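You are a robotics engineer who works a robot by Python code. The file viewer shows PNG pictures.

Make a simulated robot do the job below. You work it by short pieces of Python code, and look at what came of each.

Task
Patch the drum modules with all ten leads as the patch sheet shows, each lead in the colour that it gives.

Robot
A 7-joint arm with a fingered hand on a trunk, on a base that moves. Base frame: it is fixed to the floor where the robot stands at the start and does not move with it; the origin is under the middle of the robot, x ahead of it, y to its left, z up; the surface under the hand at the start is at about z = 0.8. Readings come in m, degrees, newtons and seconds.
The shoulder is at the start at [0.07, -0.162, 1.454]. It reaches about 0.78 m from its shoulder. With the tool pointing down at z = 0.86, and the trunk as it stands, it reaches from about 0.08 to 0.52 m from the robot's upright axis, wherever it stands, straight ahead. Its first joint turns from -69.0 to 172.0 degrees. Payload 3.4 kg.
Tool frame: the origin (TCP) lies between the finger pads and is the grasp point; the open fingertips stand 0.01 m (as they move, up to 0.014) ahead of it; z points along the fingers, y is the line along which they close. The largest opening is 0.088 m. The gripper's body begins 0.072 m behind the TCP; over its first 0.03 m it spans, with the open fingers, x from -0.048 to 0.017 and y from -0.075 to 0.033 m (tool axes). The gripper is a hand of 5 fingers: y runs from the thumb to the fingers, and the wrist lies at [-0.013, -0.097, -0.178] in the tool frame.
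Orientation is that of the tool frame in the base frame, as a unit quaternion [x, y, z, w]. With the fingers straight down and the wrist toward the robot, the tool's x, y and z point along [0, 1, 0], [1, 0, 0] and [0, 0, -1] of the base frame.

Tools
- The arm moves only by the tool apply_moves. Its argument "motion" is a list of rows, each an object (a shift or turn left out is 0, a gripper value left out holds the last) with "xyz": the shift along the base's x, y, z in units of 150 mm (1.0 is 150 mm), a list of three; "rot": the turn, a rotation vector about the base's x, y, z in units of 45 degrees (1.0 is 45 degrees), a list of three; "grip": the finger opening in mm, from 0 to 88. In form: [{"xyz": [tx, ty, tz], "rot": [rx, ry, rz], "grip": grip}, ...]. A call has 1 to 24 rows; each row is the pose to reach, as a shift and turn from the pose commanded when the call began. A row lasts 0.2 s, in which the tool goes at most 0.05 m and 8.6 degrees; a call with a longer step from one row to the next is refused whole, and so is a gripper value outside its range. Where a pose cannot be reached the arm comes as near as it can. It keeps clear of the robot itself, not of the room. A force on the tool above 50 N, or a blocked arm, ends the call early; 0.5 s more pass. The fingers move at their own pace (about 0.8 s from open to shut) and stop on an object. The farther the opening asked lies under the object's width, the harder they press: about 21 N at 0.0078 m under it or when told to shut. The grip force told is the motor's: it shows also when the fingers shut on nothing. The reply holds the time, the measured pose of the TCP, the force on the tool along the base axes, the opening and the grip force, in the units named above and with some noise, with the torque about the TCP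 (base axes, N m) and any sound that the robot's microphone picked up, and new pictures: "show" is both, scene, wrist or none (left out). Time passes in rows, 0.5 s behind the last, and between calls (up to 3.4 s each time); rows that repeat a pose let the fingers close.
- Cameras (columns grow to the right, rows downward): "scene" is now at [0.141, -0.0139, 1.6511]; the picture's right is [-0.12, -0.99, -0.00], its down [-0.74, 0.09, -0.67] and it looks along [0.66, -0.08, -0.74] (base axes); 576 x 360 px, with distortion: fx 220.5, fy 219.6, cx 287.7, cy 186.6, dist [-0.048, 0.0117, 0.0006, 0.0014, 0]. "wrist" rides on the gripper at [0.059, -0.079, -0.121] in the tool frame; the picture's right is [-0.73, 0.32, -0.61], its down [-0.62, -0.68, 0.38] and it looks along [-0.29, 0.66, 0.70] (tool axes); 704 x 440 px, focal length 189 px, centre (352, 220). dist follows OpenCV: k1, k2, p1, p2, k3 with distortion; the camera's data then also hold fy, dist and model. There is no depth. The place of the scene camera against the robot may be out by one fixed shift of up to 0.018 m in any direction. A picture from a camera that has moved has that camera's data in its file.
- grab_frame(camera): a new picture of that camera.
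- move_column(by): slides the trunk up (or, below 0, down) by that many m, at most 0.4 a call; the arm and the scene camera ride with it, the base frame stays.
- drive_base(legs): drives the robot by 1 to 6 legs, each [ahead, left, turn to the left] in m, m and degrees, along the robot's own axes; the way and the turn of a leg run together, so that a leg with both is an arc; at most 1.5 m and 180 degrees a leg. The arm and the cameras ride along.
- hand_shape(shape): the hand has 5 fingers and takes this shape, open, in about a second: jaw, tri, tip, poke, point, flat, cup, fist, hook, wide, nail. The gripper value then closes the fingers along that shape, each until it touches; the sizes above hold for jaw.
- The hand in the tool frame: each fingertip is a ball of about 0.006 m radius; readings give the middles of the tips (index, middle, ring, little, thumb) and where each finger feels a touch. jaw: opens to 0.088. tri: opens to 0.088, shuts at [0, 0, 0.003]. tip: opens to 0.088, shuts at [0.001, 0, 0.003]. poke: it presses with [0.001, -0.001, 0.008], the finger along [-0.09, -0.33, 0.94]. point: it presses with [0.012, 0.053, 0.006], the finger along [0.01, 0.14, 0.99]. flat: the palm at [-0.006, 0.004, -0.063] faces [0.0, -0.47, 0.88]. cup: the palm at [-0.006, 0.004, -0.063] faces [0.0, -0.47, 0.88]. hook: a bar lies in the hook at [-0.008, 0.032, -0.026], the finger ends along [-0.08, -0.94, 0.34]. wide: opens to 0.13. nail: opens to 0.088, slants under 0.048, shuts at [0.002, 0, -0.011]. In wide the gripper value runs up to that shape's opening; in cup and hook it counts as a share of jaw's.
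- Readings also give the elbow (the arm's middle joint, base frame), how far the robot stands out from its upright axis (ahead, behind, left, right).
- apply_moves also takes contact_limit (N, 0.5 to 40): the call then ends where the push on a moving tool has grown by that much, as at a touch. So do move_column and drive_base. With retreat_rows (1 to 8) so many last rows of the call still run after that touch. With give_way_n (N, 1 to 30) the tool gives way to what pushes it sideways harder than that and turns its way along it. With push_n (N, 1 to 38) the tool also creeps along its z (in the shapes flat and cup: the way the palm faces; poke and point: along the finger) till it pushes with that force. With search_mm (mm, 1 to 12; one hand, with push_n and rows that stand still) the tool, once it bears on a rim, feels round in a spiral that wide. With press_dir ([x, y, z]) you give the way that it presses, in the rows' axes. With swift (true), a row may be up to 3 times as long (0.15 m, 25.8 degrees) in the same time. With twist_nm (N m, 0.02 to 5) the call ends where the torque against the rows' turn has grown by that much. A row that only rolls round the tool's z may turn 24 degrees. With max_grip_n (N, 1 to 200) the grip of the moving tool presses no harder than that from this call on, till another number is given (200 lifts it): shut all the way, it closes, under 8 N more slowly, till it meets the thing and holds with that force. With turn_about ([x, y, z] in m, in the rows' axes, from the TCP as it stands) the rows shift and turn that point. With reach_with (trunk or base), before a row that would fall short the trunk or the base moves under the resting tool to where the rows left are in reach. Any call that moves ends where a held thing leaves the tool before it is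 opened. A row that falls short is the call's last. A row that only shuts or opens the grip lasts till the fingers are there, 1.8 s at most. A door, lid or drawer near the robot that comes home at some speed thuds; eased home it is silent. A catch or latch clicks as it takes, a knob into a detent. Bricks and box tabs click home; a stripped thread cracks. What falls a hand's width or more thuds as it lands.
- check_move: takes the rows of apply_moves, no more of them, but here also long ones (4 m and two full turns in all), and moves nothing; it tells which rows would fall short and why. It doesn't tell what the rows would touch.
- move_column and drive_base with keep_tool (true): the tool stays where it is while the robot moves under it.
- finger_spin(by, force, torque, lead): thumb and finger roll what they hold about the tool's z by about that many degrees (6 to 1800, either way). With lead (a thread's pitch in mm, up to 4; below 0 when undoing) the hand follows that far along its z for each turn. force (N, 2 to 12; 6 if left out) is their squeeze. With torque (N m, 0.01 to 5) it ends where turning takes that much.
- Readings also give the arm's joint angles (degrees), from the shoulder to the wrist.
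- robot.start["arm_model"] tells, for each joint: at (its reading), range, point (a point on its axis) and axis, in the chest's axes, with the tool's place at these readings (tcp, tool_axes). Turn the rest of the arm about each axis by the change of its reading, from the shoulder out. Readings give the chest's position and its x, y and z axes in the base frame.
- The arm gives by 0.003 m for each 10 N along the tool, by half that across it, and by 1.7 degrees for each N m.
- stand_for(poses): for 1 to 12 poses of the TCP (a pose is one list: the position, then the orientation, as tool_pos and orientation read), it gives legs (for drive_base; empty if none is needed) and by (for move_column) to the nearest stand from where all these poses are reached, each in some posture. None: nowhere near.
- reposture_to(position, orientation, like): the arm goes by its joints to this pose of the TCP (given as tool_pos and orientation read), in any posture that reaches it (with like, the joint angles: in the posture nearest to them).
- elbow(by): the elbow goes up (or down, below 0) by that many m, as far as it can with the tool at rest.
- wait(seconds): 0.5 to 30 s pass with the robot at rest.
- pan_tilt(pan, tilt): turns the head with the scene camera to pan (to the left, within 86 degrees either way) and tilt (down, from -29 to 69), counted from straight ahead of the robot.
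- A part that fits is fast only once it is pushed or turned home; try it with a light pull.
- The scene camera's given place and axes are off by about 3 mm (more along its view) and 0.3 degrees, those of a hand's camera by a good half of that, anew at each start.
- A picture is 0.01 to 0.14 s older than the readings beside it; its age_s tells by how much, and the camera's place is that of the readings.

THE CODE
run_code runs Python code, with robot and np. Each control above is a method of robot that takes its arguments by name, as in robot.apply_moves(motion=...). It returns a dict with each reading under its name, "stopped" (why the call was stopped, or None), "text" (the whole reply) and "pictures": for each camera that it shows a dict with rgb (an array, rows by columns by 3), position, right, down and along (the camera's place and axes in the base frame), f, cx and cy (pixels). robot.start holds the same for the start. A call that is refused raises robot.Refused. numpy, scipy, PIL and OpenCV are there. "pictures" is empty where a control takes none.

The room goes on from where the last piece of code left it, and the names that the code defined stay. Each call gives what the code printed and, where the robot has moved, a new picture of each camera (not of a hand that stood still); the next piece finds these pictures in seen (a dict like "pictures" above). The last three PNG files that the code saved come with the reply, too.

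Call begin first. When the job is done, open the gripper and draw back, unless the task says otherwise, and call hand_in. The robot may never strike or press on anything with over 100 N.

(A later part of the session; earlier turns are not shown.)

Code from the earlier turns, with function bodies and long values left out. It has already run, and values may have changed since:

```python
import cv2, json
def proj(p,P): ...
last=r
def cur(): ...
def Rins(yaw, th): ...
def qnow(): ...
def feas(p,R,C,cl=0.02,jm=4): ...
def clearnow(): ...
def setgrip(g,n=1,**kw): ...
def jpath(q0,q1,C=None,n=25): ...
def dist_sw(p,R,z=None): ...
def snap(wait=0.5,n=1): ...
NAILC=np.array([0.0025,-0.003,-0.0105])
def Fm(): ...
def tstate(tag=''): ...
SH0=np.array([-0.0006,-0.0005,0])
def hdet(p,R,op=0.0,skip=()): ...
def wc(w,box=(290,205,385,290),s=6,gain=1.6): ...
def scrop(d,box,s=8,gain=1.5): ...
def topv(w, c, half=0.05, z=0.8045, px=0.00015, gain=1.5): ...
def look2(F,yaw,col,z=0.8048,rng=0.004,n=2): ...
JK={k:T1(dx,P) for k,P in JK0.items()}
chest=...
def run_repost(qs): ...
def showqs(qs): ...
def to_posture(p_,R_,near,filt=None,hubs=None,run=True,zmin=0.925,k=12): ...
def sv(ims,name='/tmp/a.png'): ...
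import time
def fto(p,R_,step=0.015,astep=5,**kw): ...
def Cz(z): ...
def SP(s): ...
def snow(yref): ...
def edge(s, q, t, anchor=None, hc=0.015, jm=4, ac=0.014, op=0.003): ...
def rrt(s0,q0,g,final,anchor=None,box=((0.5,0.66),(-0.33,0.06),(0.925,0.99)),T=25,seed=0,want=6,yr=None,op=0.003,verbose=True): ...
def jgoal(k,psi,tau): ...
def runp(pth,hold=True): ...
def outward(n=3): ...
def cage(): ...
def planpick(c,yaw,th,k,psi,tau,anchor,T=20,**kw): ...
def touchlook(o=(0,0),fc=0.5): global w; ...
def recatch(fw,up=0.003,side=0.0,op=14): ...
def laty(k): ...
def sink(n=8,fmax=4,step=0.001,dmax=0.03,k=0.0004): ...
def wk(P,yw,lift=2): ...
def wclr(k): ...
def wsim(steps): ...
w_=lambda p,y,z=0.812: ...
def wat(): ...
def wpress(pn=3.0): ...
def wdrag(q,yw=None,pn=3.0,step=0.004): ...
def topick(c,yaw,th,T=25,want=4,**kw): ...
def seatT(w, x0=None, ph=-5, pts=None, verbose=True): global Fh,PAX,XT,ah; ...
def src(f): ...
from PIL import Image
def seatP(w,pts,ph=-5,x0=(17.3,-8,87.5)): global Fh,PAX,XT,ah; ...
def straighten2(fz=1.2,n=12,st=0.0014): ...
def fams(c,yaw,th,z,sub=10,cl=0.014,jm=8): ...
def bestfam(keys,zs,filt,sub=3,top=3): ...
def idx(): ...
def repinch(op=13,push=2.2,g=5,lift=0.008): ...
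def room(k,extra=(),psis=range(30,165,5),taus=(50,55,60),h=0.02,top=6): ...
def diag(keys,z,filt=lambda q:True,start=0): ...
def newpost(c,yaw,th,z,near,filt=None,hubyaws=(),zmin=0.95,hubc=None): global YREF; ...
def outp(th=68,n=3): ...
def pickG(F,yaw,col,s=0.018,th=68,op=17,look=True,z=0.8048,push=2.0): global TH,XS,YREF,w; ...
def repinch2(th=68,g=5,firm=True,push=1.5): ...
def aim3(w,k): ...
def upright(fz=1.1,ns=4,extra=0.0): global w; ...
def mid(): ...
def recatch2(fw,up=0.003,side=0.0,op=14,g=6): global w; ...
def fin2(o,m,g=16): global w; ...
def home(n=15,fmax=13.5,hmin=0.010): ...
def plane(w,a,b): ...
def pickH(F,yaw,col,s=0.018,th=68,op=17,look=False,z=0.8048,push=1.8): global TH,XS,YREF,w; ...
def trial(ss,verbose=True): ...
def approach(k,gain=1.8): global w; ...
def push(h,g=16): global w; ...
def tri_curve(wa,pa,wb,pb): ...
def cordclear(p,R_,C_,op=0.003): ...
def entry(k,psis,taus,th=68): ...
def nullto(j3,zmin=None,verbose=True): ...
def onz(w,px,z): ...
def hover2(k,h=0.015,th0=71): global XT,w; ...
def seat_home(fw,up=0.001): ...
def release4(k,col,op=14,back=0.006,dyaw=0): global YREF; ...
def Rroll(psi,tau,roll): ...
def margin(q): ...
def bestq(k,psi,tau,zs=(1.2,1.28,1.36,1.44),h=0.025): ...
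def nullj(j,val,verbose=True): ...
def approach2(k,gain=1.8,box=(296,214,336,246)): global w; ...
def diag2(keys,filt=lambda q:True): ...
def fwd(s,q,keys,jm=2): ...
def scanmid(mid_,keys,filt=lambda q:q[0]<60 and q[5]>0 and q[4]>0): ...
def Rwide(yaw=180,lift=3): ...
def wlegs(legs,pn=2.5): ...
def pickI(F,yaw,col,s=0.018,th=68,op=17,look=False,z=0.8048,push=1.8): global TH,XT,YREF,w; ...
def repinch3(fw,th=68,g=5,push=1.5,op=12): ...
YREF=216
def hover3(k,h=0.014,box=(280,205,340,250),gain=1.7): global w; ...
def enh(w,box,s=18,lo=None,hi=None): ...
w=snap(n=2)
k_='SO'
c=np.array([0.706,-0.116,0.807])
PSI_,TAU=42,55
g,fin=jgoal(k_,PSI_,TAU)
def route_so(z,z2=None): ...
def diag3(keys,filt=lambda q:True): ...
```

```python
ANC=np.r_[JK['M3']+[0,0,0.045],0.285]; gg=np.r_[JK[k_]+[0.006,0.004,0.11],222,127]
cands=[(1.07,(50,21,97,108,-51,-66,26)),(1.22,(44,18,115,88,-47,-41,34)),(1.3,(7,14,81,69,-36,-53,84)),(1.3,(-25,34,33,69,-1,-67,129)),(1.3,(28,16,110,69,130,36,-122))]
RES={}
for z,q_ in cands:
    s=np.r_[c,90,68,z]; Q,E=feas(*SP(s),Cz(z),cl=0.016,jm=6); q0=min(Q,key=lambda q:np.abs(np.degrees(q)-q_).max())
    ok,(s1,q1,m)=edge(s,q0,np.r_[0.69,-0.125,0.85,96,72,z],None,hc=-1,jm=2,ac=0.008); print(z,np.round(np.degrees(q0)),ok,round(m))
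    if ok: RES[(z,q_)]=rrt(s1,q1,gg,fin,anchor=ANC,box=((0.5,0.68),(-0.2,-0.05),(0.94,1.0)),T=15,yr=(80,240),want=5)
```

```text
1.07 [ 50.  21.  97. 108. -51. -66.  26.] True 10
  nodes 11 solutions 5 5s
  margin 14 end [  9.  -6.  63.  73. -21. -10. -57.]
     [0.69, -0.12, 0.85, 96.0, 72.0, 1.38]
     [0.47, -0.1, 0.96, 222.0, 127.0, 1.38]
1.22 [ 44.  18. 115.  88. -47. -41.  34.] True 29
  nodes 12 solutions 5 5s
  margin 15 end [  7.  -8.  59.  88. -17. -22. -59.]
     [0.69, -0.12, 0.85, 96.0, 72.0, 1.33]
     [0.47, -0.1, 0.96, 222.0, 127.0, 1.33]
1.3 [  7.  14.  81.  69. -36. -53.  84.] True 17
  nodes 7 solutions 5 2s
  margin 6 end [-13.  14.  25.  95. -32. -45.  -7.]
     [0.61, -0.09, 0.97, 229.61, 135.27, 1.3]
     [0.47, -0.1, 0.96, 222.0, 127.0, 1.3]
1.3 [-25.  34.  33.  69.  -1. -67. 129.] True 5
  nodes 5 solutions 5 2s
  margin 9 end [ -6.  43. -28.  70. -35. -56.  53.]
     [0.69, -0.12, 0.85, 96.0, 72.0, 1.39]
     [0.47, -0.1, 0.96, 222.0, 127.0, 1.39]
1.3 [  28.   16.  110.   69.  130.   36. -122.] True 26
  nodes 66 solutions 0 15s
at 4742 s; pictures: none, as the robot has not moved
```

```python
def route2(z): return [np.r_[c,90,68,z],(0.695,-0.122,0.85,95,72,z),(0.66,-0.12,0.925,118,82,z),(0.58,-0.11,0.975,160,100,z),(0.51,-0.10,0.975,200,117,z),np.r_[JK[k_]+[0.006,0.004,0.11],222,127,z],np.r_[fin[0],z],np.r_[fin[1],z]]
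for z in (1.27,1.3,1.33): diag3(route2(z),filt=lambda q:q[5]<0 and q[2]>0 and q[0]<80)
s,Q=fams([0.67,-0.12,0.94],115,80,1.31); print([np.round(np.degrees(q)).astype(int).tolist() for q in Q])
print(trial([(0.48,-0.22,1.0,226,120,1.44),(0.55,-0.19,1.02,215,105,1.44),(0.55,-0.19,1.02,215,105,1.31)]))
```

```text
z 1.33 [-21, 35, 27, 60, -2, -61, 133] m 5 [-12, 51, -24, 88, -26, -65, 47]
  z 1.33 [31, 21, 121, 60, -59, -25, 59] m 8 [10, -10, 64, 88, -10, -21, -71]
  z 1.33 [-26, 48, 4, 60, 14, -59, 151] m 3 [-12, 52, -25, 88, -26, -65, 47]
[[-57, 116, -40, 99, -152, 29, 27], [-3, 103, -70, 99, -141, 43, -8], [46, 103, -108, 99, -141, 51, -21], [-57, 116, -40, 99, 28, -29, -153], [30, 102, -96, 99, 40, -48, 164], [81, 108, -132, 99, 38, -59, 148], [24, 12, 91, 99, 150, 71, -157], [79, 33, 130, 99, 147, 32, 134], [128, 67, 138, 99, -149, 31, 20], [24, 12, 91, 99, -30, -71, 23], [79, 33, 130, 99, -33, -32, -46], [98, 48, 139, 99, -5, -23, -97], [128, 67, 138, 99, 31, -31, -160]]
    [0.48, -0.22, 1.0, 226.0, 120.0, 1.44] m -50 arm -1000 hand 75 M3 [-43, 39, 6, 115, 163, 53, -144]
    [0.55, -0.19, 1.02, 215.0, 105.0, 1.44] m -50 arm -1000 hand 90 sheet [-43, 39, 6, 115, 163, 53, -144]
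    [0.55, -0.19, 1.02, 215.0, 105.0, 1.31] m -50 arm -1000 hand 132 sheet [-43, 39, 6, 115, 163, 53, -144]
False
at 4742 s; pictures: none, as the robot has not moved
```

```python
pth=[(0.48,-0.225,0.975,242,128,1.44)]
if trial(pth): runp([np.array(x,float) for x in pth],hold=False); nullto(-60)
def showr(keys,q_):
    s=np.array(keys[0],float); Q,E=feas(*SP(s),Cz(s[5]),cl=0.016,jm=6); q=min(Q,key=lambda q:np.abs(np.degrees(q)-q_).max()); print(np.round(np.degrees(q)).astype(int).tolist())
    for t in keys[1:]:
        ok,(s,q,m)=edge(s,q,np.array(t,float),None,hc=-1,jm=1,ac=0.008); print('  ',np.round(t,3).tolist(),ok,'m %.0f'%m,np.round(np.degrees(q)).astype(int).tolist())
        if not ok: break
showr(route2(1.33),(31,21,121,60,-59,-25,59)); showr(route2(1.30),(40,23,127,69,-53,-24,40))
print([ (j['range']) for j in robot.start['arm_model']['joints']] if 'joints' in robot.start['arm_model'] else robot.start['arm_model'].keys())
```

```text
[0.48, -0.225, 0.975, 242.0, 128.0, 1.44] m 13 arm 20 hand 71 M3 [-47, 43, 2, 110, 151, 39, -142]
   [0.48, -0.22, 0.98, 242.0, 128.0, 1.44] w 14.3 f 0.1 [-47, 45, 1, 111, 150, 41, -139] 0.020
  null 3 [-17.3, 75.4, -55.1, 111.4, 145.5, 62.0, -97.7] 0.081
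[31, 20, 121, 60, -58, -25, 58]
   [0.695, -0.122, 0.85, 95.0, 72.0, 1.33] True m 28 [34, 16, 114, 76, -46, -37, 41]
   [0.66, -0.12, 0.925, 118.0, 82.0, 1.33] True m 21 [33, 11, 101, 95, -34, -60, 11]
   [0.58, -0.11, 0.975, 160.0, 100.0, 1.33] True m 8 [32, 6, 85, 106, -27, -73, -25]
   [0.51, -0.1, 0.975, 200.0, 117.0, 1.33] True m 8 [24, -1, 74, 109, -13, -70, -57]
   [0.468, -0.102, 0.955, 222.0, 127.0, 1.33] True m 12 [14, -4, 66, 109, 0, -63, -71]
   [0.462, -0.106, 0.9, 222.0, 145.0, 1.33] True m 12 [10, -11, 63, 97, -9, -29, -73]
   [0.462, -0.106, 0.865, 222.0, 145.0, 1.33] True m 12 [10, -10, 64, 89, -10, -21, -71]
[40, 22, 127, 70, -52, -25, 39]
   [0.695, -0.122, 0.85, 95.0, 72.0, 1.3] True m 23 [43, 18, 120, 83, -46, -36, 27]
   [0.66, -0.12, 0.925, 118.0, 82.0, 1.3] True m 22 [43, 14, 105, 100, -37, -59, 0]
   [0.58, -0.11, 0.975, 160.0, 100.0, 1.3] True m 8 [43, 7, 90, 110, -33, -73, -37]
   [0.51, -0.1, 0.975, 200.0, 117.0, 1.3] True m 8 [37, -2, 82, 113, -18, -73, -71]
   [0.468, -0.102, 0.955, 222.0, 127.0, 1.3] True m 9 [28, -7, 76, 114, -3, -69, -86]
   [0.462, -0.106, 0.9, 222.0, 145.0, 1.3] False m 99 [28, -7, 76, 114, -3, -69, -86]
dict_keys(['at', 'range', 'point', 'axis', 'slides', 'tcp', 'tool_axes'])
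at 4747 s; pictures: scene, wrist
```

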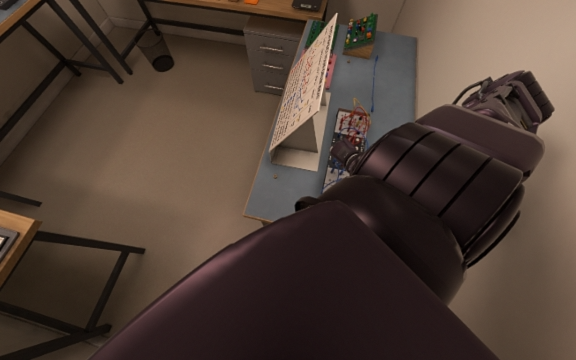

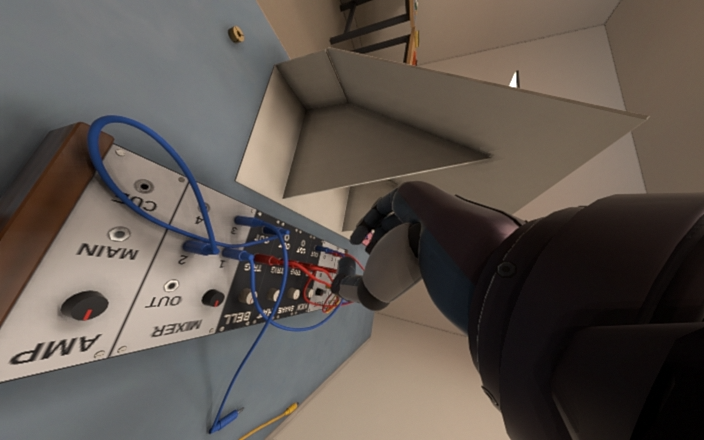

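```python
pth=[(0.53,-0.20,1.01,235,108,1.44),(0.58,-0.14,1.01,210,92,1.44),(0.58,-0.14,1.01,210,92,1.33)]
if trial(pth): runp([np.array(x,float) for x in pth],hold=False)
near=np.array((33,11,101,95,-34,-60,11)); tg=np.r_[0.65,-0.12,0.96,118,84,1.33]
hubs=[cur(),SP(tg)]+[SP(np.r_[0.6,-0.12,1.01,yw,90,1.33]) for yw in (150,180)]
qs=to_posture(*SP(tg),near,filt=lambda q:np.abs(q-near).max()<35,hubs=hubs,run=False,zmin=0.965)
```

```text
[0.53, -0.2, 1.01, 235.0, 108.0, 1.44] m 18 arm 80 hand 94 M1 [-24, 94, -57, 109, 136, 43, -55]
    [0.58, -0.14, 1.01, 210.0, 92.0, 1.44] m 29 arm 93 hand 110 wall [-22, 95, -61, 92, 122, 29, -6]
    [0.58, -0.14, 1.01, 210.0, 92.0, 1.33] m 30 arm 101 hand 110 wall [-20, 117, -70, 108, 117, 35, 8]
   [0.53, -0.2, 1.01, 235.0, 108.0, 1.44] w 14.3 f 0.1 [-24, 94, -57, 111, 137, 43, -56] 0.098
   [0.58, -0.14, 1.01, 210.0, 92.0, 1.44] w 14.3 f 0.1 [-21, 96, -61, 93, 124, 29, -7] 0.097
   [0.58, -0.14, 1.01, 210.0, 92.0, 1.33] w 14.3 f 0.0 [-18, 116, -70, 108, 118, 34, 7] 0.114
none
at 4753 s; pictures: scene, wrist
```

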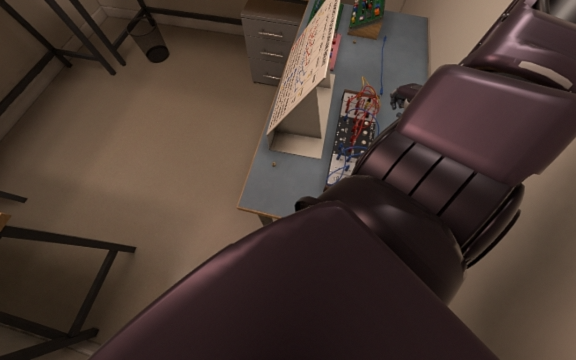

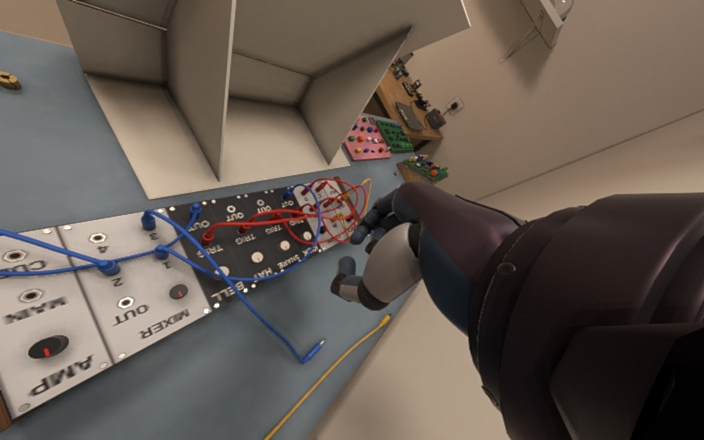

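```python
sv([topv(snap(n=2),(0.68,-0.12),half=0.08,px=0.00025)])
pth=[(0.58,-0.14,1.01,210,92,1.2),(0.59,-0.03,0.98,198,94,1.2),(0.52,-0.05,0.99,218,108,1.2),(0.50,-0.09,0.985,212,120,1.2),(0.50,-0.09,0.985,212,120,1.33)]
print(trial(pth))
Q,E=feas(*SP(np.array(pth[-1])),Cz(1.33),cl=0.015,jm=5); Q=np.degrees(Q); Q=Q[(Q[:,5]<0)&(np.abs(Q[:,4])<90)&(Q[:,0]<70)]; print(np.round(Q[np.argsort(Q[:,2])][::2]).astype(int))
```

```text
[0.58, -0.14, 1.01, 210.0, 92.0, 1.2] m 8 arm 112 hand 110 wall [-8, 139, -79, 116, 94, 30, 35]
    [0.59, -0.03, 0.98, 198.0, 94.0, 1.2] m 9 arm 113 hand 109 IN [-18, 126, -64, 91, 86, 16, 58]
    [0.52, -0.05, 0.99, 218.0, 108.0, 1.2] m 9 arm 92 hand 92 sheet [-30, 138, -56, 105, 123, 24, 10]
    [0.5, -0.09, 0.985, 212.0, 120.0, 1.2] m -50 arm -1000 hand 65 sheet [-40, 147, -54, 114, 143, 33, -1]
    [0.5, -0.09, 0.985, 212.0, 120.0, 1.33] m -50 arm -1000 hand 65 sheet [-40, 147, -54, 114, 143, 33, -1]
False
[[  64   96 -110  110   13  -53   74]
 [  -4   97  -49  110   11  -52   85]
 [ -30  103  -29  110    9  -50   96]
 [ -37  107  -26  110    8  -49  102]
 [ -42  110  -25  110    6  -49  108]
 [ -50  117  -24  110    4  -48  119]
 [ -49   66   24  110   15  -60   44]
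 [ -53   69   24  110   15  -59   49]
 [ -39   56   25  110   15  -63   30]
 [ -36   52   26  110   14  -64   25]
 [ -31   46   29  110   13  -66   16]
 [ -26   39   32  110   12  -68    6]
 [ -21   33   36  110   10  -70   -3]
 [ -15   27   40  110    8  -71  -12]
 [ -10   21   44  110    6  -72  -21]
 [  -4   16   49  110    4  -73  -30]
 [   2   11   54  110    2  -74  -39]
 [   8    7   59  110    0  -74  -48]
 [  15    4   65  110   -3  -74  -57]
 [  22    1   72  110   -5  -73  -67]
 [  29   -1   78  110   -7  -72  -76]
 [  37   -2   85  110   -9  -71  -85]
 [  44   -2   92  110  -11  -69  -94]
 [  52   -2   99  110  -12  -68 -103]]
at 4753 s; pictures: scene, wrist, a.png
```

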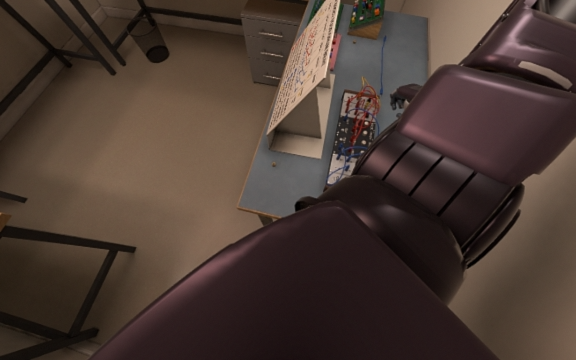

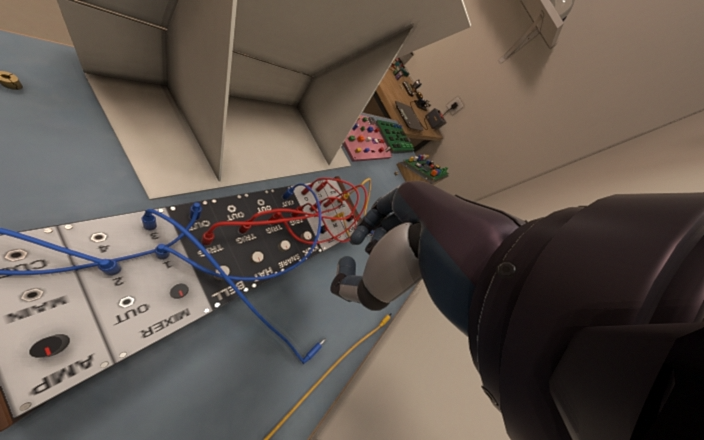

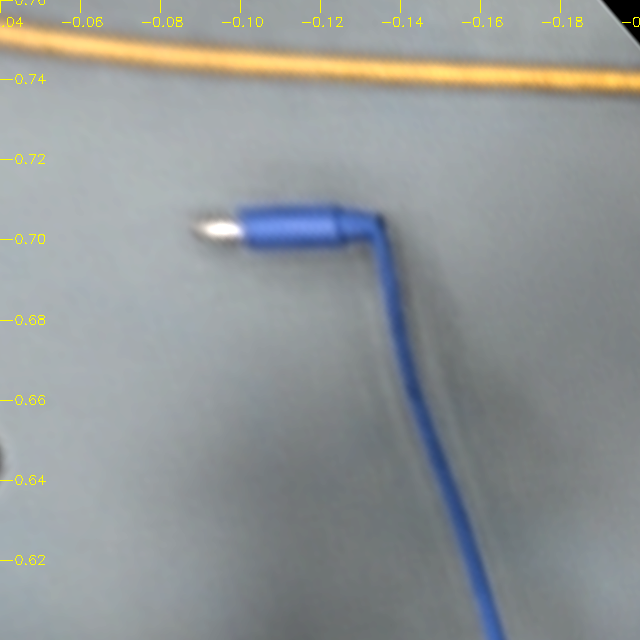

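```python
QL=np.radians(np.array(robot.start['arm_model']['range']))
def jok(a,b,C,minc=0.035,zmin=0.975):
    n=max(4,int(np.degrees(np.abs(b-a).max())/6)); cc,zz,ps=jpath(a,b,C,n=n); return cc>minc and zz>zmin and ps[:,1].min()>-0.42 and ps[:,2].max()<1.25
def jrrt(qg,T=40,seed=0,minc=0.035,zmin=0.975,C=None,q0=None):
    C=C or chest(); rg=np.random.default_rng(seed); q0=qnow() if q0 is None else q0; A=[(q0,-1)]; B=[(qg,-1)]; t0=time.time(); st=np.radians(30); sw=False; lo=QL[:,0]+np.radians(8); hi=QL[:,1]-np.radians(8)
    def ext(Tr,q):
        N=np.array([x[0] for x in Tr]); i=int(np.linalg.norm(N-q,axis=1).argmin()); last_=None
        for _ in range(8):
            d=q-Tr[i][0]; m=np.abs(d).max(); x=Tr[i][0]+d*min(1,st/m)
            if not jok(Tr[i][0],x,C,minc,zmin): break
            Tr.append((x,i)); i=len(Tr)-1; last_=i
            if m<=st: return i,True
        return last_,False
    while time.time()-t0<T:
        t=rg.random(); q=np.clip(q0*(1-t)+qg*t+rg.normal(0,np.radians(35),7),lo,hi); i,_=ext(A,q)
        if i is not None:
            j,ok=ext(B,A[i][0])
            if ok:
                def tr(Tr,i):
                    o=[]
                    while i>=0: o.append(Tr[i][0]); i=Tr[i][1]
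                    return o
                P=tr(A,i)[::-1]+tr(B,j)[1:]; P=P[::-1] if sw else P; out=[P[0]]; i=0
                while i<len(P)-1:
                    j=len(P)-1
                    while j>i+1 and not jok(P[i],P[j],C,minc,zmin): j-=1
                    out.append(P[j]); i=j
                fin_=[]
                for a,b in zip(out[:-1],out[1:]):
                    n=int(np.ceil(np.degrees(np.abs(b-a).max())/55)); fin_+=[a+(b-a)*k/n for k in range(1,n+1)]
                print('  found in %.0fs'%(time.time()-t0),len(out)-1,'legs'); return fin_
        A,B=B,A; sw=not sw
    print('  none',len(A),len(B)); return None
def qat(s,q_,cl=0.02):
    s=np.array(s,float); Q,E=feas(*SP(s),Cz(s[5]),cl=cl,jm=6); return min(Q,key=lambda q:np.abs(np.degrees(q)-q_).max())
tg=np.r_[0.65,-0.12,0.985,118,84,1.33]; qg=qat(tg,(33,11,101,95,-34,-60,11)); print(np.round(np.degrees(qg)),jpath(qg,qg)[:2])
qs=jrrt(qg); showqs(qs)
```

```text
[ 41.  12.  97. 104. -41. -67.   5.] (np.float64(0.05382101980578524), np.float64(0.9663511711322242))
  none 286 1
none
at 4753 s; pictures: none, as the robot has not moved
```

```python
tg=np.r_[0.66,-0.11,1.0,115,86,1.33]; qg=qat(tg,(40,12,100,100,-40,-65,5)); print(np.round(np.degrees(qg)),jpath(qg,qg)[:2])
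qs=jrrt(qg,zmin=0.965,minc=0.03); showqs(qs)
```

```text
[ 39.  15.  93. 101. -46. -71.  11.] (np.float64(0.05174395555188198), np.float64(0.981406923334005))
  found in 3s 4 legs
[-10. 112. -55.  90.  84.   2.  -3.] 0.113 0.990 [ 0.56 -0.13  1.  ] [ 0.58 -0.03  1.03]
[ -1. 108. -39.  72.  51. -30. -13.] 0.106 1.019 [ 0.57 -0.03  1.03] [0.64 0.11 1.18]
[ -4.  95.  -9.  79.  52. -44. -20.] 0.069 1.153 [0.49 0.09 1.16] [0.64 0.11 1.18]
[ -6.  83.  21.  86.  53. -58. -27.] 0.049 1.160 [0.43 0.07 1.17] [0.49 0.09 1.23]
[  3.  61.  31.  99.  25. -61. -11.] 0.048 1.215 [0.42 0.06 1.22] [0.43 0.07 1.23]
[ 11.  38.  41. 111.  -2. -64.   5.] 0.053 1.224 [0.43 0.03 1.23] [0.46 0.06 1.25]
[ 39.  15.  93. 101. -46. -71.  11.] 0.052 0.981 [ 0.46 -0.11  0.99] [0.68 0.04 1.25]
at 4753 s; pictures: none, as the robot has not moved
```

```python
best=None
for sd in range(1,7):
    q_=jrrt(qg,zmin=0.968,minc=0.045,seed=sd,T=8)
    if q_ is None: continue
    q0=qnow(); L=0; mc=1; xm=1
    for q in q_: cc,zz,ps=jpath(q0,q); L+=np.degrees(np.abs(q-q0).max()); mc=min(mc,cc); xm=min(xm,ps[:,0].min()); q0=q
    print(sd,round(L),round(mc,3),round(xm,2))
    if best is None or L-1500*xm<best[0]: best=(L-1500*xm,q_)
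qs=best[1]; showqs(qs)
```

```text
found in 2s 4 legs
1 219 0.047 0.5
  found in 1s 5 legs
2 217 0.051 0.44
  found in 3s 4 legs
3 216 0.052 0.49
  found in 3s 5 legs
4 224 0.046 0.43
  found in 2s 3 legs
5 200 0.05 0.46
  found in 2s 3 legs
6 196 0.052 0.51
[-32. 119. -52. 105.  87.   3. -16.] 0.113 0.970 [ 0.58 -0.16  0.98] [ 0.6  -0.13  1.  ]
[-47. 123. -33. 103.  57. -28. -39.] 0.090 0.971 [ 0.6  -0.16  0.98] [ 0.62 -0.08  1.01]
[-28.  89.  -3.  85.  33. -39. -35.] 0.055 0.977 [ 0.51 -0.08  1.  ] [0.61 0.06 1.05]
[-10.  55.  28.  66.   9. -49. -31.] 0.057 1.001 [0.51 0.06 1.01] [0.64 0.09 1.06]
[ 15.  35.  60.  84. -19. -60. -10.] 0.089 1.001 [0.62 0.05 1.01] [0.66 0.08 1.1 ]
[ 39.  15.  93. 101. -46. -71.  11.] 0.052 0.981 [ 0.66 -0.11  0.99] [0.68 0.05 1.1 ]
at 4753 s; pictures: none, as the robot has not moved
```

```python
setgrip(18,n=2); ok=run_repost(qs); YREF=115; print(ok,np.round(snow(YREF),3))
z=1.33; pth=[(0.685,-0.125,0.90,98,74,z),(0.702,-0.135,0.835,90,68,z)]; print(trial(pth))
```

```text
asked [-32. 119. -52. 105.  87.   3. -16.] got [-31.6, 119.3, -52.0, 105.4, 86.5, 2.7, -15.7] 
  asked [-47. 123. -33. 103.  57. -28. -39.] got [-46.5, 122.5, -32.7, 103.1, 56.6, -28.5, -39.5] 
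  asked [-28.  89.  -3.  85.  33. -39. -35.] got [-26.1, 92.5, -8.9, 85.6, 32.9, -37.2, -29.8] 
  asked [-10.  55.  28.  66.   9. -49. -31.] got [-10.9, 54.4, 27.7, 67.2, 8.6, -49.4, -30.9] 
  asked [ 15.  35.  60.  84. -19. -60. -10.] got [13.8, 34.9, 60.5, 84.4, -17.9, -60.4, -9.4] 
  asked [ 39.  15.  93. 101. -46. -71.  11.] got [39.1, 15.1, 92.9, 101.9, -45.5, -71.7, 11.6] 
True [  0.658  -0.111   1.003 115.013  85.799   1.332]
    [0.685, -0.125, 0.9, 98.0, 74.0, 1.33] m 12 arm 52 hand 70 wall [37, 13, 109, 89, -43, -48, 32]
    [0.702, -0.135, 0.835, 90.0, 68.0, 1.33] m 29 arm 45 hand 40 table [33, 15, 118, 74, -46, -32, 47]
True
at 4764 s; pictures: scene, wrist
```

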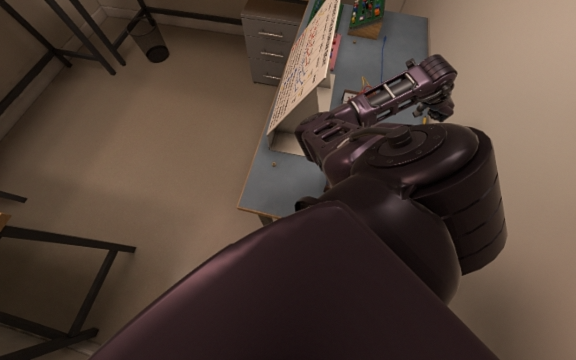

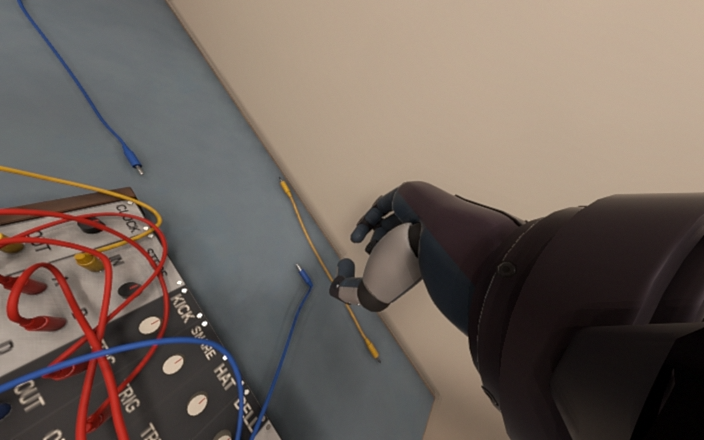

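```python
runp([np.array(x,float) for x in [(0.69,-0.115,0.90,98,74,z),(0.703,-0.126,0.826,90,68,z)]],hold=False); F2,y2,rms,w=look2(np.array([0.7025,-0.101,0.8048]),90.5,'b',rng=0.005); sv([IML,topv(w,F2[:2],half=0.04,px=0.00015)])
```

```text
[0.69, -0.12, 0.9, 98.0, 74.0, 1.33] w 17.3 f 0.0 [34, 14, 106, 86, -44, -49, 36] 0.056
   [0.7, -0.13, 0.83, 90.0, 68.0, 1.33] w 17.3 f 0.0 [30, 16, 115, 69, -49, -32, 53] 0.041
  plug [ 0.7051 -0.1008  0.8048] yaw 90.2 rms 0.26 | edge [-0.1  0.6] 0.8
at 4767 s; pictures: scene, wrist, a.png
```

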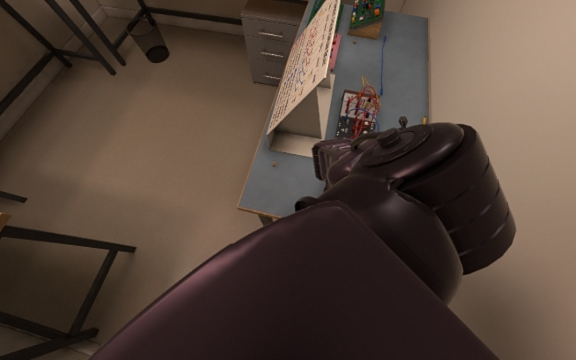

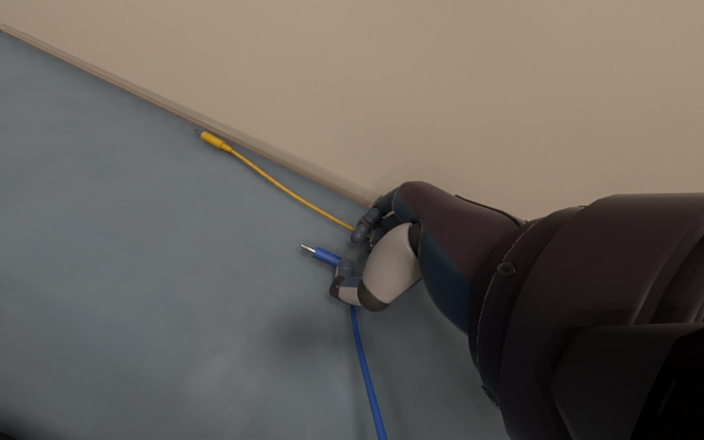

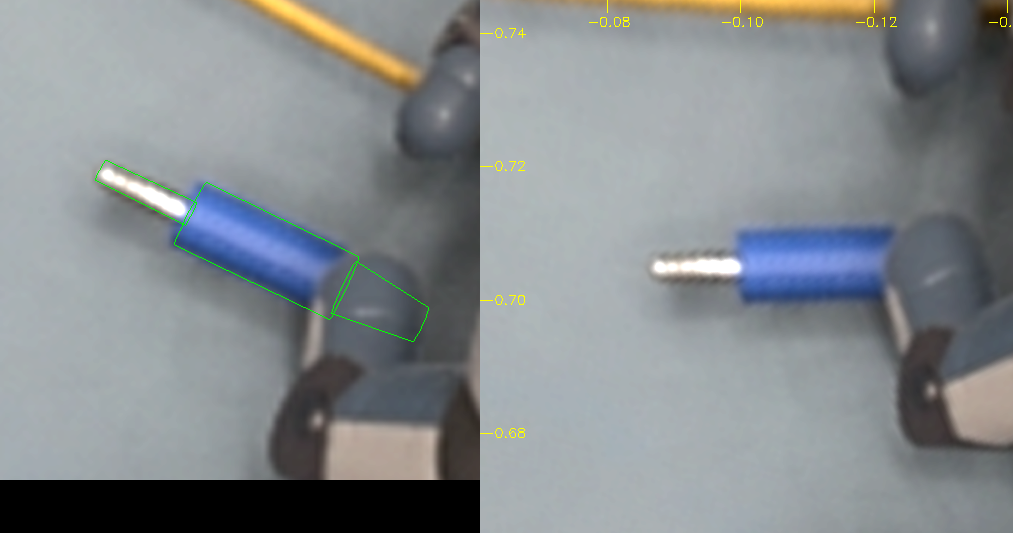

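```python
ok=pickI(np.array([0.7051,-0.1002,0.8048]),90.5,'b',th=66,s=0.0175); print(ok)
for z2 in (1.33,1.37):
    car=[(0.695,-0.122,0.85,95,72,z),(0.695,-0.122,0.85,95,72,z2),(0.66,-0.12,0.925,118,82,z2),(0.58,-0.11,0.972,160,100,z2),(0.51,-0.10,0.972,200,117,z2),np.r_[JK[k_]+[0.008,0.006,0.105],222,128,z2],np.r_[fin[0],z2],np.r_[fin[1],z2]]
    print(trial(car))
```

```text
down -0.1  shut -0.2 w 5.3 f 2.7 Fz 1.0 sep 18.1 I[  3.1   6.7 -10.4] T[  1.3 -11.3 -11.4] t0[-0.6 -3.6 -0.2] t4[0.8 4.8 0.5]
  lift w 4.9 f 2.9 Fz 0.0 sep 18.1 I[  3.1   6.7 -10.4] T[  1.3 -11.3 -11.4] t0[-0.9 -4.4  0.8] t4[0.6 3.6 0.4]
  outward 1.2
  z 0.8059
  shut w 6.0 f 3.1 Fz 1.3 sep 18.1 I[  3.    8.5 -10. ] T[  1.9  -9.5 -12. ] t0[-1.1 -4.5 -0.4] t4[-1.3  3.6  1.6]
  lift w 5.4 f 3.4 Fz 0.4 sep 18.1 I[  3.    8.5 -10. ] T[  1.9  -9.5 -12. ] t0[-0.6 -4.1  0.3] t4[-1.2  4.3  2.3]
  outward 3.6
  seat s 17.1 z -7.2 theta 71.8 ym -0.5 tip [31.9 -3.2  2.5] n 39 rms 0.65
True
    [0.695, -0.122, 0.85, 95.0, 72.0, 1.33] m 32 arm 45 hand 26 table [31, 15, 111, 76, -46, -40, 45]
    [0.695, -0.122, 0.85, 95.0, 72.0, 1.33] m 36 arm 50 hand 57 table [31, 15, 111, 76, -46, -40, 45]
    [0.66, -0.12, 0.925, 118.0, 82.0, 1.33] m 19 arm 53 hand 64 wall [30, 11, 98, 95, -33, -62, 15]
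    [0.58, -0.11, 0.972, 160.0, 100.0, 1.33] m 8 arm 66 hand 74 sheet [30, 6, 84, 105, -27, -73, -23]
    [0.51, -0.1, 0.972, 200.0, 117.0, 1.33] m 8 arm 40 hand 65 sheet [23, -1, 73, 109, -13, -70, -56]
    [0.47, -0.1, 0.95, 222.0, 128.0, 1.33] m 13 arm 32 hand 31 sheet [13, -4, 65, 108, 0, -60, -70]
    [0.462, -0.106, 0.9, 222.0, 145.0, 1.33] m 12 arm 11 hand 17 sheet [10, -11, 62, 97, -10, -29, -71]
    [0.462, -0.106, 0.865, 222.0, 145.0, 1.33] m 13 arm 12 hand 11 case [9, -10, 63, 88, -12, -22, -68]
True
    [0.695, -0.122, 0.85, 95.0, 72.0, 1.33] m 32 arm 45 hand 26 table [31, 15, 111, 76, -46, -40, 45]
    [0.695, -0.122, 0.85, 95.0, 72.0, 1.37] m 33 arm 50 hand 57 table [29, 17, 114, 64, -51, -32, 53]
    [0.66, -0.12, 0.925, 118.0, 82.0, 1.37] m 26 arm 53 hand 64 wall [28, 10, 100, 87, -32, -55, 19]
    [0.58, -0.11, 0.972, 160.0, 100.0, 1.37] m 13 arm 61 hand 74 sheet [23, 5, 81, 99, -23, -68, -16]
    [0.51, -0.1, 0.972, 200.0, 117.0, 1.37] m 13 arm 48 hand 65 sheet [13, 1, 66, 102, -10, -64, -44]
    [0.47, -0.1, 0.95, 222.0, 128.0, 1.37] m 19 arm 35 hand 31 sheet [4, 0, 56, 100, 1, -52, -57]
    [0.462, -0.106, 0.9, 222.0, 145.0, 1.37] m 16 arm 16 hand 17 sheet [6, -7, 58, 87, -19, -22, -56]
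    [0.462, -0.106, 0.865, 222.0, 145.0, 1.37] m 16 arm 16 hand 11 case [8, -6, 60, 77, -22, -13, -55]
True
at 4784 s; pictures: scene, wrist, a.png
```

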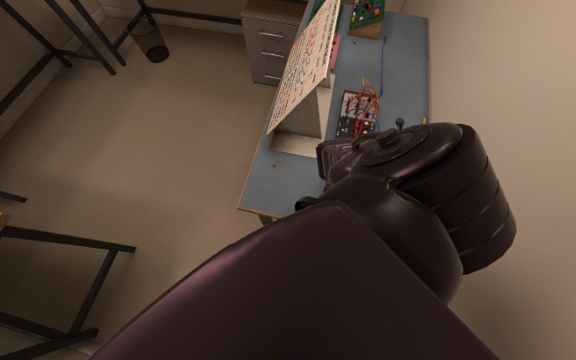

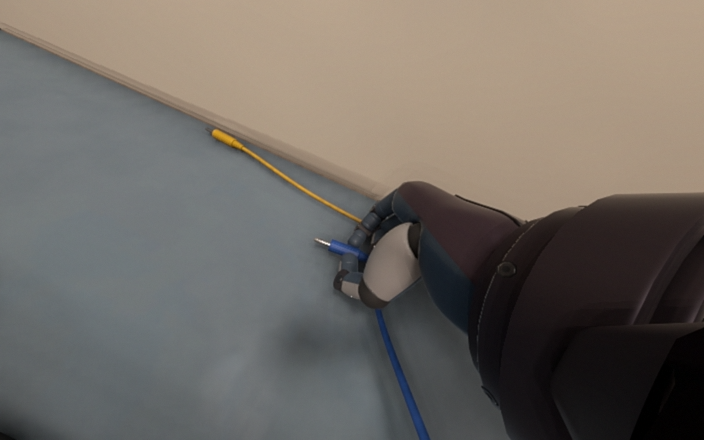

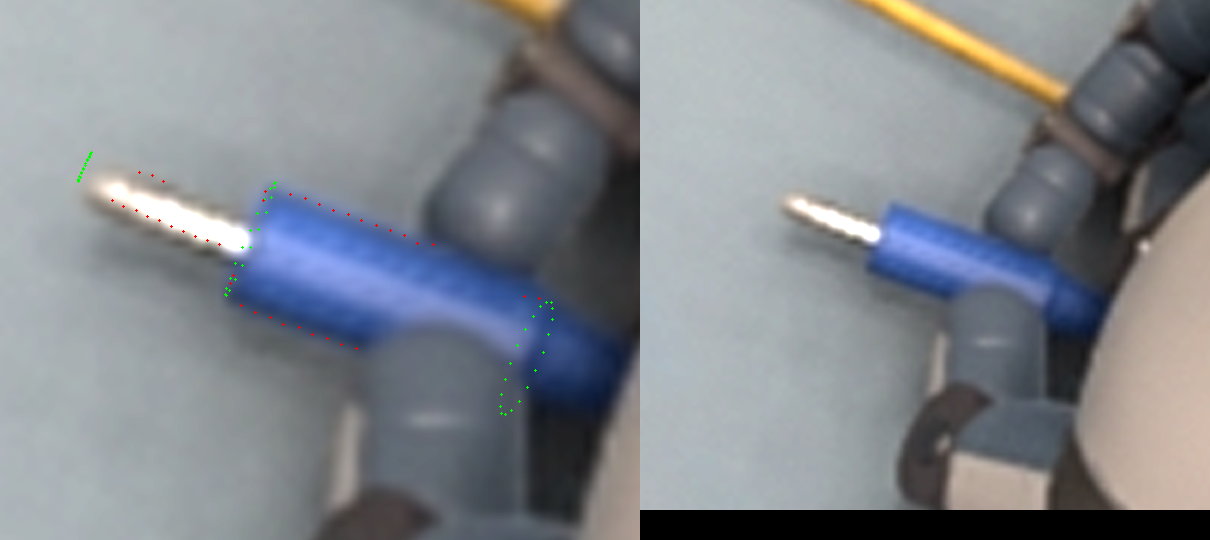

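```python
repinch3(0.0,66,push=2.6,op=13); w=snap(n=2); XT=(18,-9,68); im=seatT(w); sv([im,wc(w)])
```

```text
z 0.8056
  shut w 6.4 f 4.9 Fz 2.5 sep 17.8 I[  3.    8.2 -10. ] T[  1.7  -9.5 -11.4] t0[-2.4 -2.1  0. ] t4[-0.8  2.4  1.2]
  lift w 6.3 f 3.1 Fz 0.0 sep 17.8 I[  3.    8.2 -10. ] T[  1.7  -9.5 -11.4] t0[-1.  -4.3 -0.3] t4[0.6 4.4 1.5]
  outward 1.9
  seat s 19.4 z -10.6 theta 64.5 ym -0.6 tip [32.5 -3.6  3.7] n 41 rms 0.73
at 4794 s; pictures: scene, wrist, a.png
```

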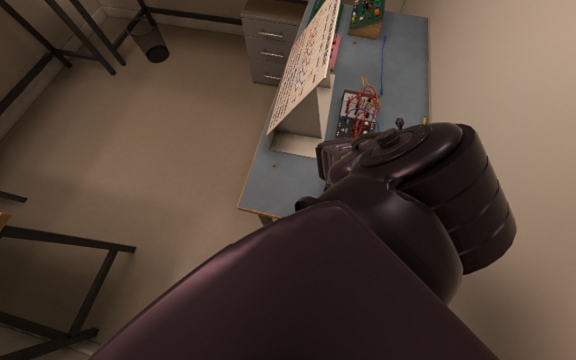

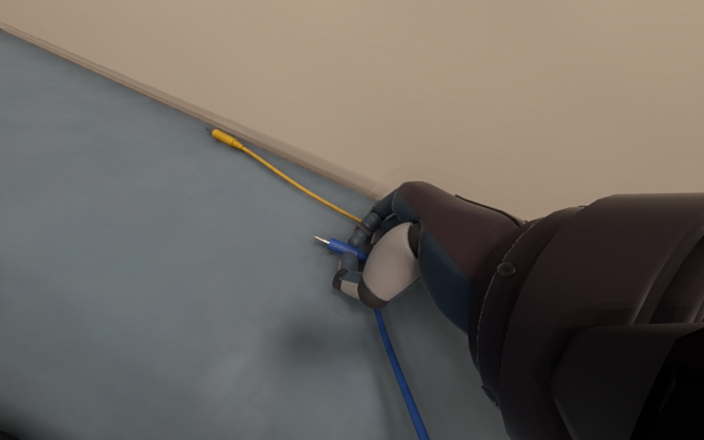

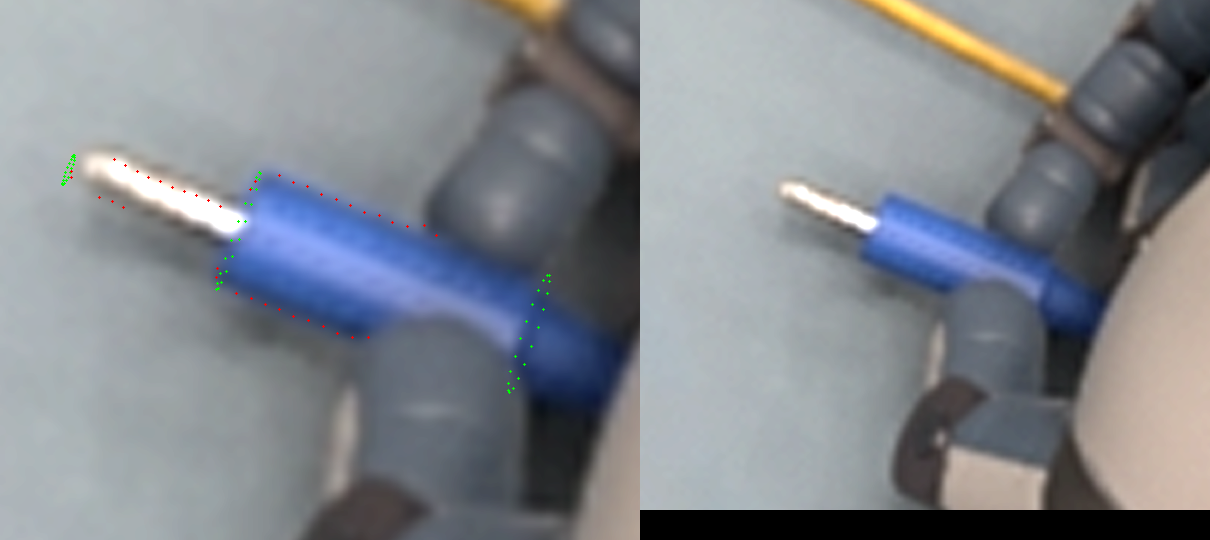

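```python
z2=1.37; car=[(0.695,-0.122,0.85,95,72,z),(0.695,-0.122,0.85,95,72,z2),(0.66,-0.11,0.925,118,82,z2),(0.585,-0.085,0.972,160,100,z2),(0.515,-0.085,0.972,200,117,z2)]
ims=[]
if trial(car,False):
    ok=runp([np.array(x,float) for x in car]); w=snap(n=2); Image.fromarray(scrop(w,(0,40,560,440),s=2,gain=1.4)).save('/tmp/b.png'); sv([cv2.resize(i,None,fx=0.5,fy=0.5) for i in ims])
```

```text
[0.7, -0.12, 0.85, 95.0, 72.0, 1.33] w 6.3 f 2.8 [31, 14, 111, 76, -46, -40, 45] 0.050
   [0.7, -0.12, 0.85, 95.0, 72.0, 1.37] w 6.3 f 2.8 [29, 16, 113, 66, -51, -33, 53] 0.050
   [0.66, -0.11, 0.92, 118.0, 82.0, 1.37] w 6.3 f 2.6 [28, 11, 98, 86, -34, -55, 20] 0.082
   [0.58, -0.08, 0.97, 160.0, 100.0, 1.37] w 6.3 f 3.2 [22, 9, 79, 94, -23, -68, -12] 0.067
   [0.52, -0.08, 0.97, 200.0, 117.0, 1.37] w 5.4 f 2.8 [10, 5, 62, 99, -9, -64, -38] 0.061
at 4806 s; pictures: scene, wrist, b.png, a.png
```

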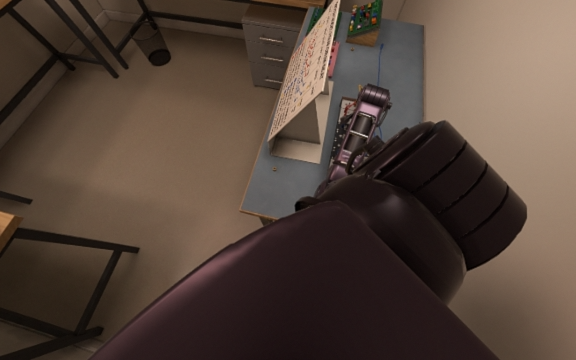

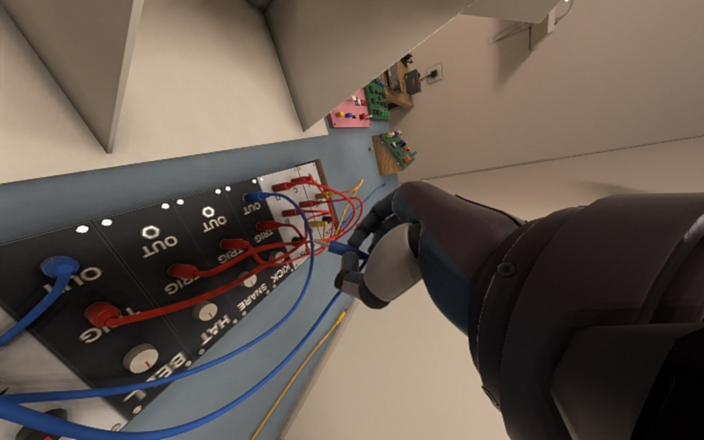

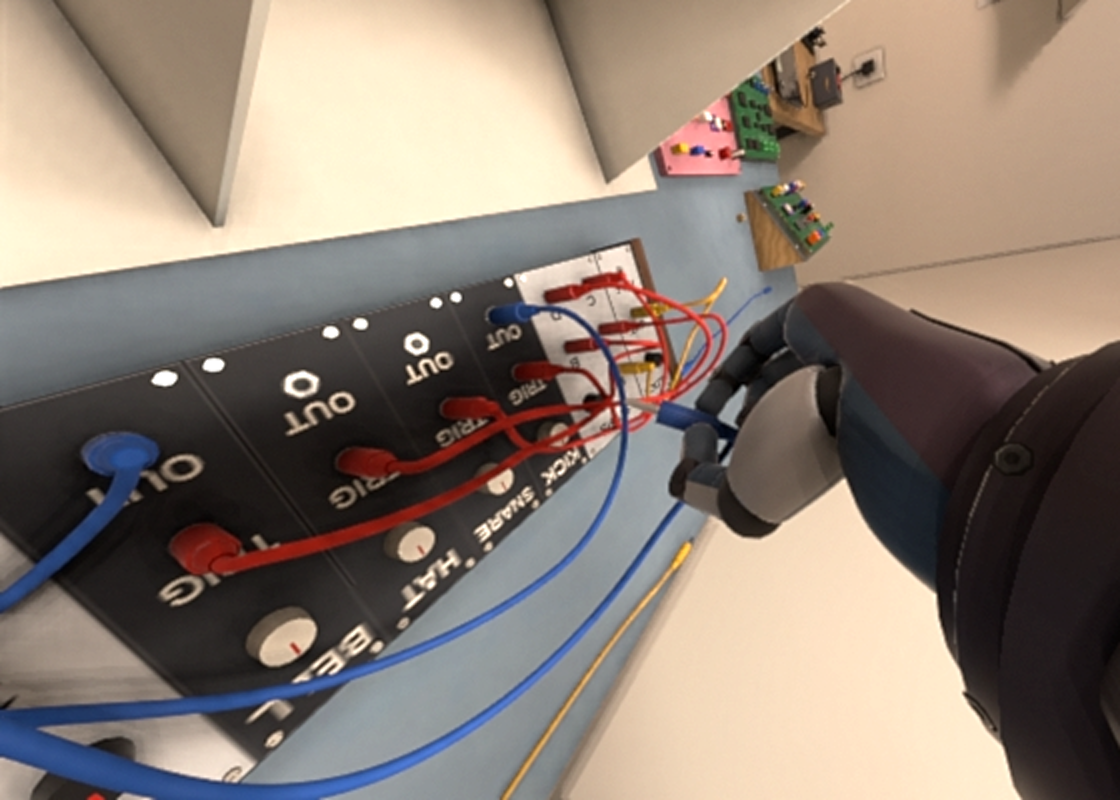

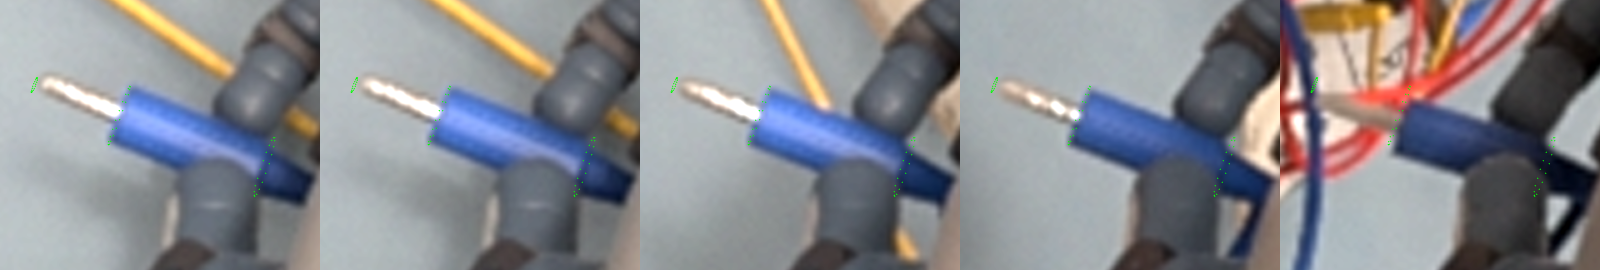

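```python
PSI_,TAU=42,53; R=Rins(PSI_,TAU)
keys=[np.r_[JK[k_]+[0.006,0.006,0.105],222,128,z2],np.r_[JK[k_]+[0.003,0.003,0.058],222,143,z2],np.r_[JK[k_]+[0,0,0.02],222,143,z2]]
print(trial(keys)); ims=[]
runp([np.array(keys[0])]); r=fto(*SP(keys[1]),step=0.008,astep=3,contact_limit=3,hold=2); YREF=222; print(r['stopped']); w=snap(n=3); tstate(); im=seatT(w); print(outward(2),last['joint angles'],Fm(),clearnow())
sv([im,scrop(w,(240,160,400,295),s=4,gain=1.8)]); print(proj(w,JK[k_]+SH0))
```

```text
[0.468, -0.1, 0.95, 222.0, 128.0, 1.37] m 20 arm 33 hand 29 sheet [0, 3, 51, 100, 0, -52, -51]
    [0.465, -0.103, 0.903, 222.0, 143.0, 1.37] m 19 arm 19 hand 20 sheet [3, -4, 53, 88, -19, -26, -50]
    [0.462, -0.106, 0.865, 222.0, 143.0, 1.37] m 18 arm 17 hand 11 case [5, -5, 56, 78, -23, -17, -48]
True
   [0.47, -0.1, 0.95, 222.0, 128.0, 1.37] w 5.6 f 2.6 [0, 3, 51, 101, 0, -52, -50] 0.032
None
 w 5.1 f 3.0 Fz -0.2 sep 18.4 I[ 3.   7.8 -9.9] T[  3.1 -10.5 -11.3] t0[-0.8 -4.1  1.5] t4[-0.9  5.5  1.1]
  seat s 19.2 z -9.1 theta 68.7 ym -1.4 tip [33.3 -4.2  3. ] n 48 rms 0.83
0.0034052738278989992 [0.6, -2.9, 49.8, 88.8, -21.8, -27.6, -43.4] [ 0.39  0.19 -0.33] 0.019937094956395465
[[284.0299 227.8585]]
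at 4812 s; pictures: scene, wrist, a.png
```

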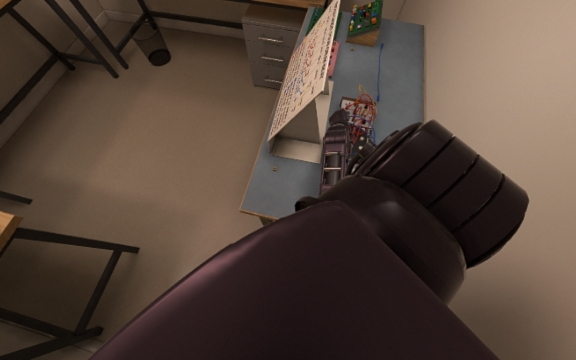

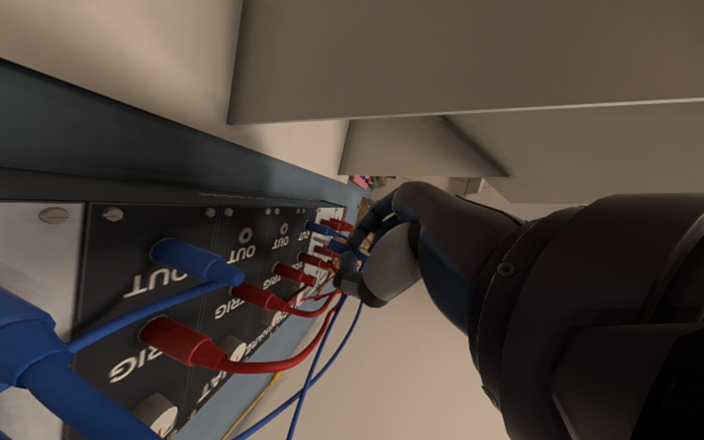

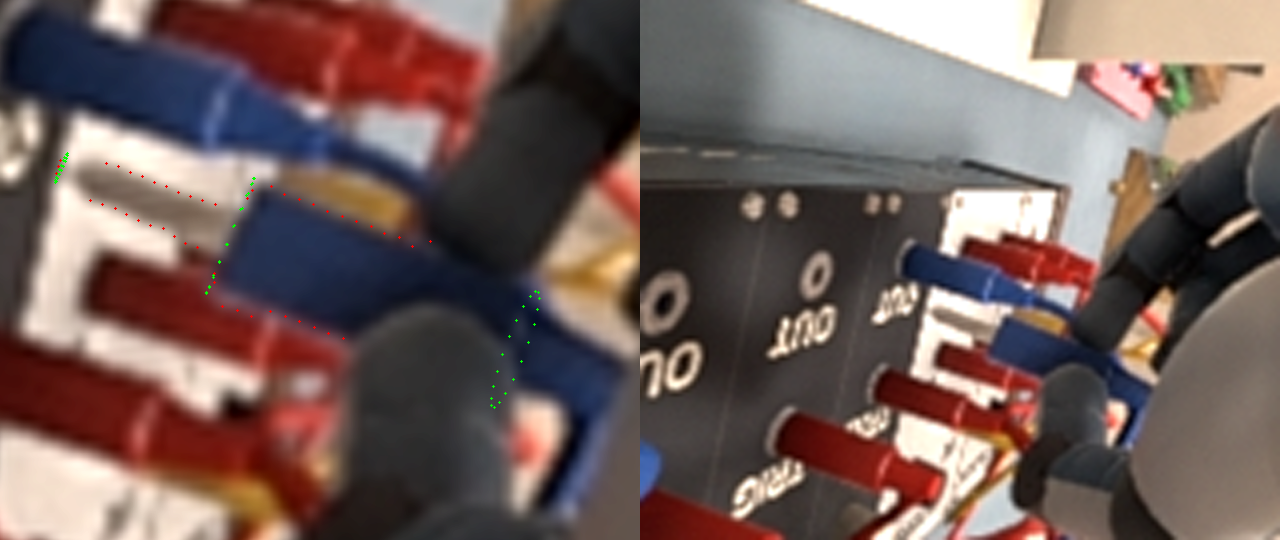

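```python
p=JK[k_]+[0,0,0.017]-R.apply(NAILC); print({k:round(v_*1000) for k,v_ in hdet(p,R,skip=(k_,)).items() if v_<0.03})
XT=(18.2,-9.1,68.7); hover3('SO',h=0.013,box=(280,210,340,255),gain=2.0)
```

```text
{'BO': 19, 'ST': 17, 'HT': 14, 'KO': 23, 'case': 11, 'sheet': 17, 'tips': 11}
None
 w 5.2 f 2.8 Fz 0.1 sep 16.9 I[ 3.   7.8 -9.9] T[  3.1  -9.  -11.6] t0[-0.2 -4.3  0.8] t4[-0.5  4.2  2.5]
  seat s 18.3 z -7.2 theta 75.8 ym -0.6 tip [33.7 -3.4  0.7] n 47 rms 0.74
0.003601694919770351 [0.1, -1.6, 48.8, 85.4, -23.8, -24.7, -39.7] [-0.09  0.25 -0.2 ] 0.021345752890930367
(array([294.9932, 232.1639]), 0.8181750460201459)
  J shift [ 0.5 -0.9  1.1] tip [-1.9  2.1 15.2] axis [-0.36  0.14 -0.92]
at 4814 s; pictures: scene, wrist, a.png
```

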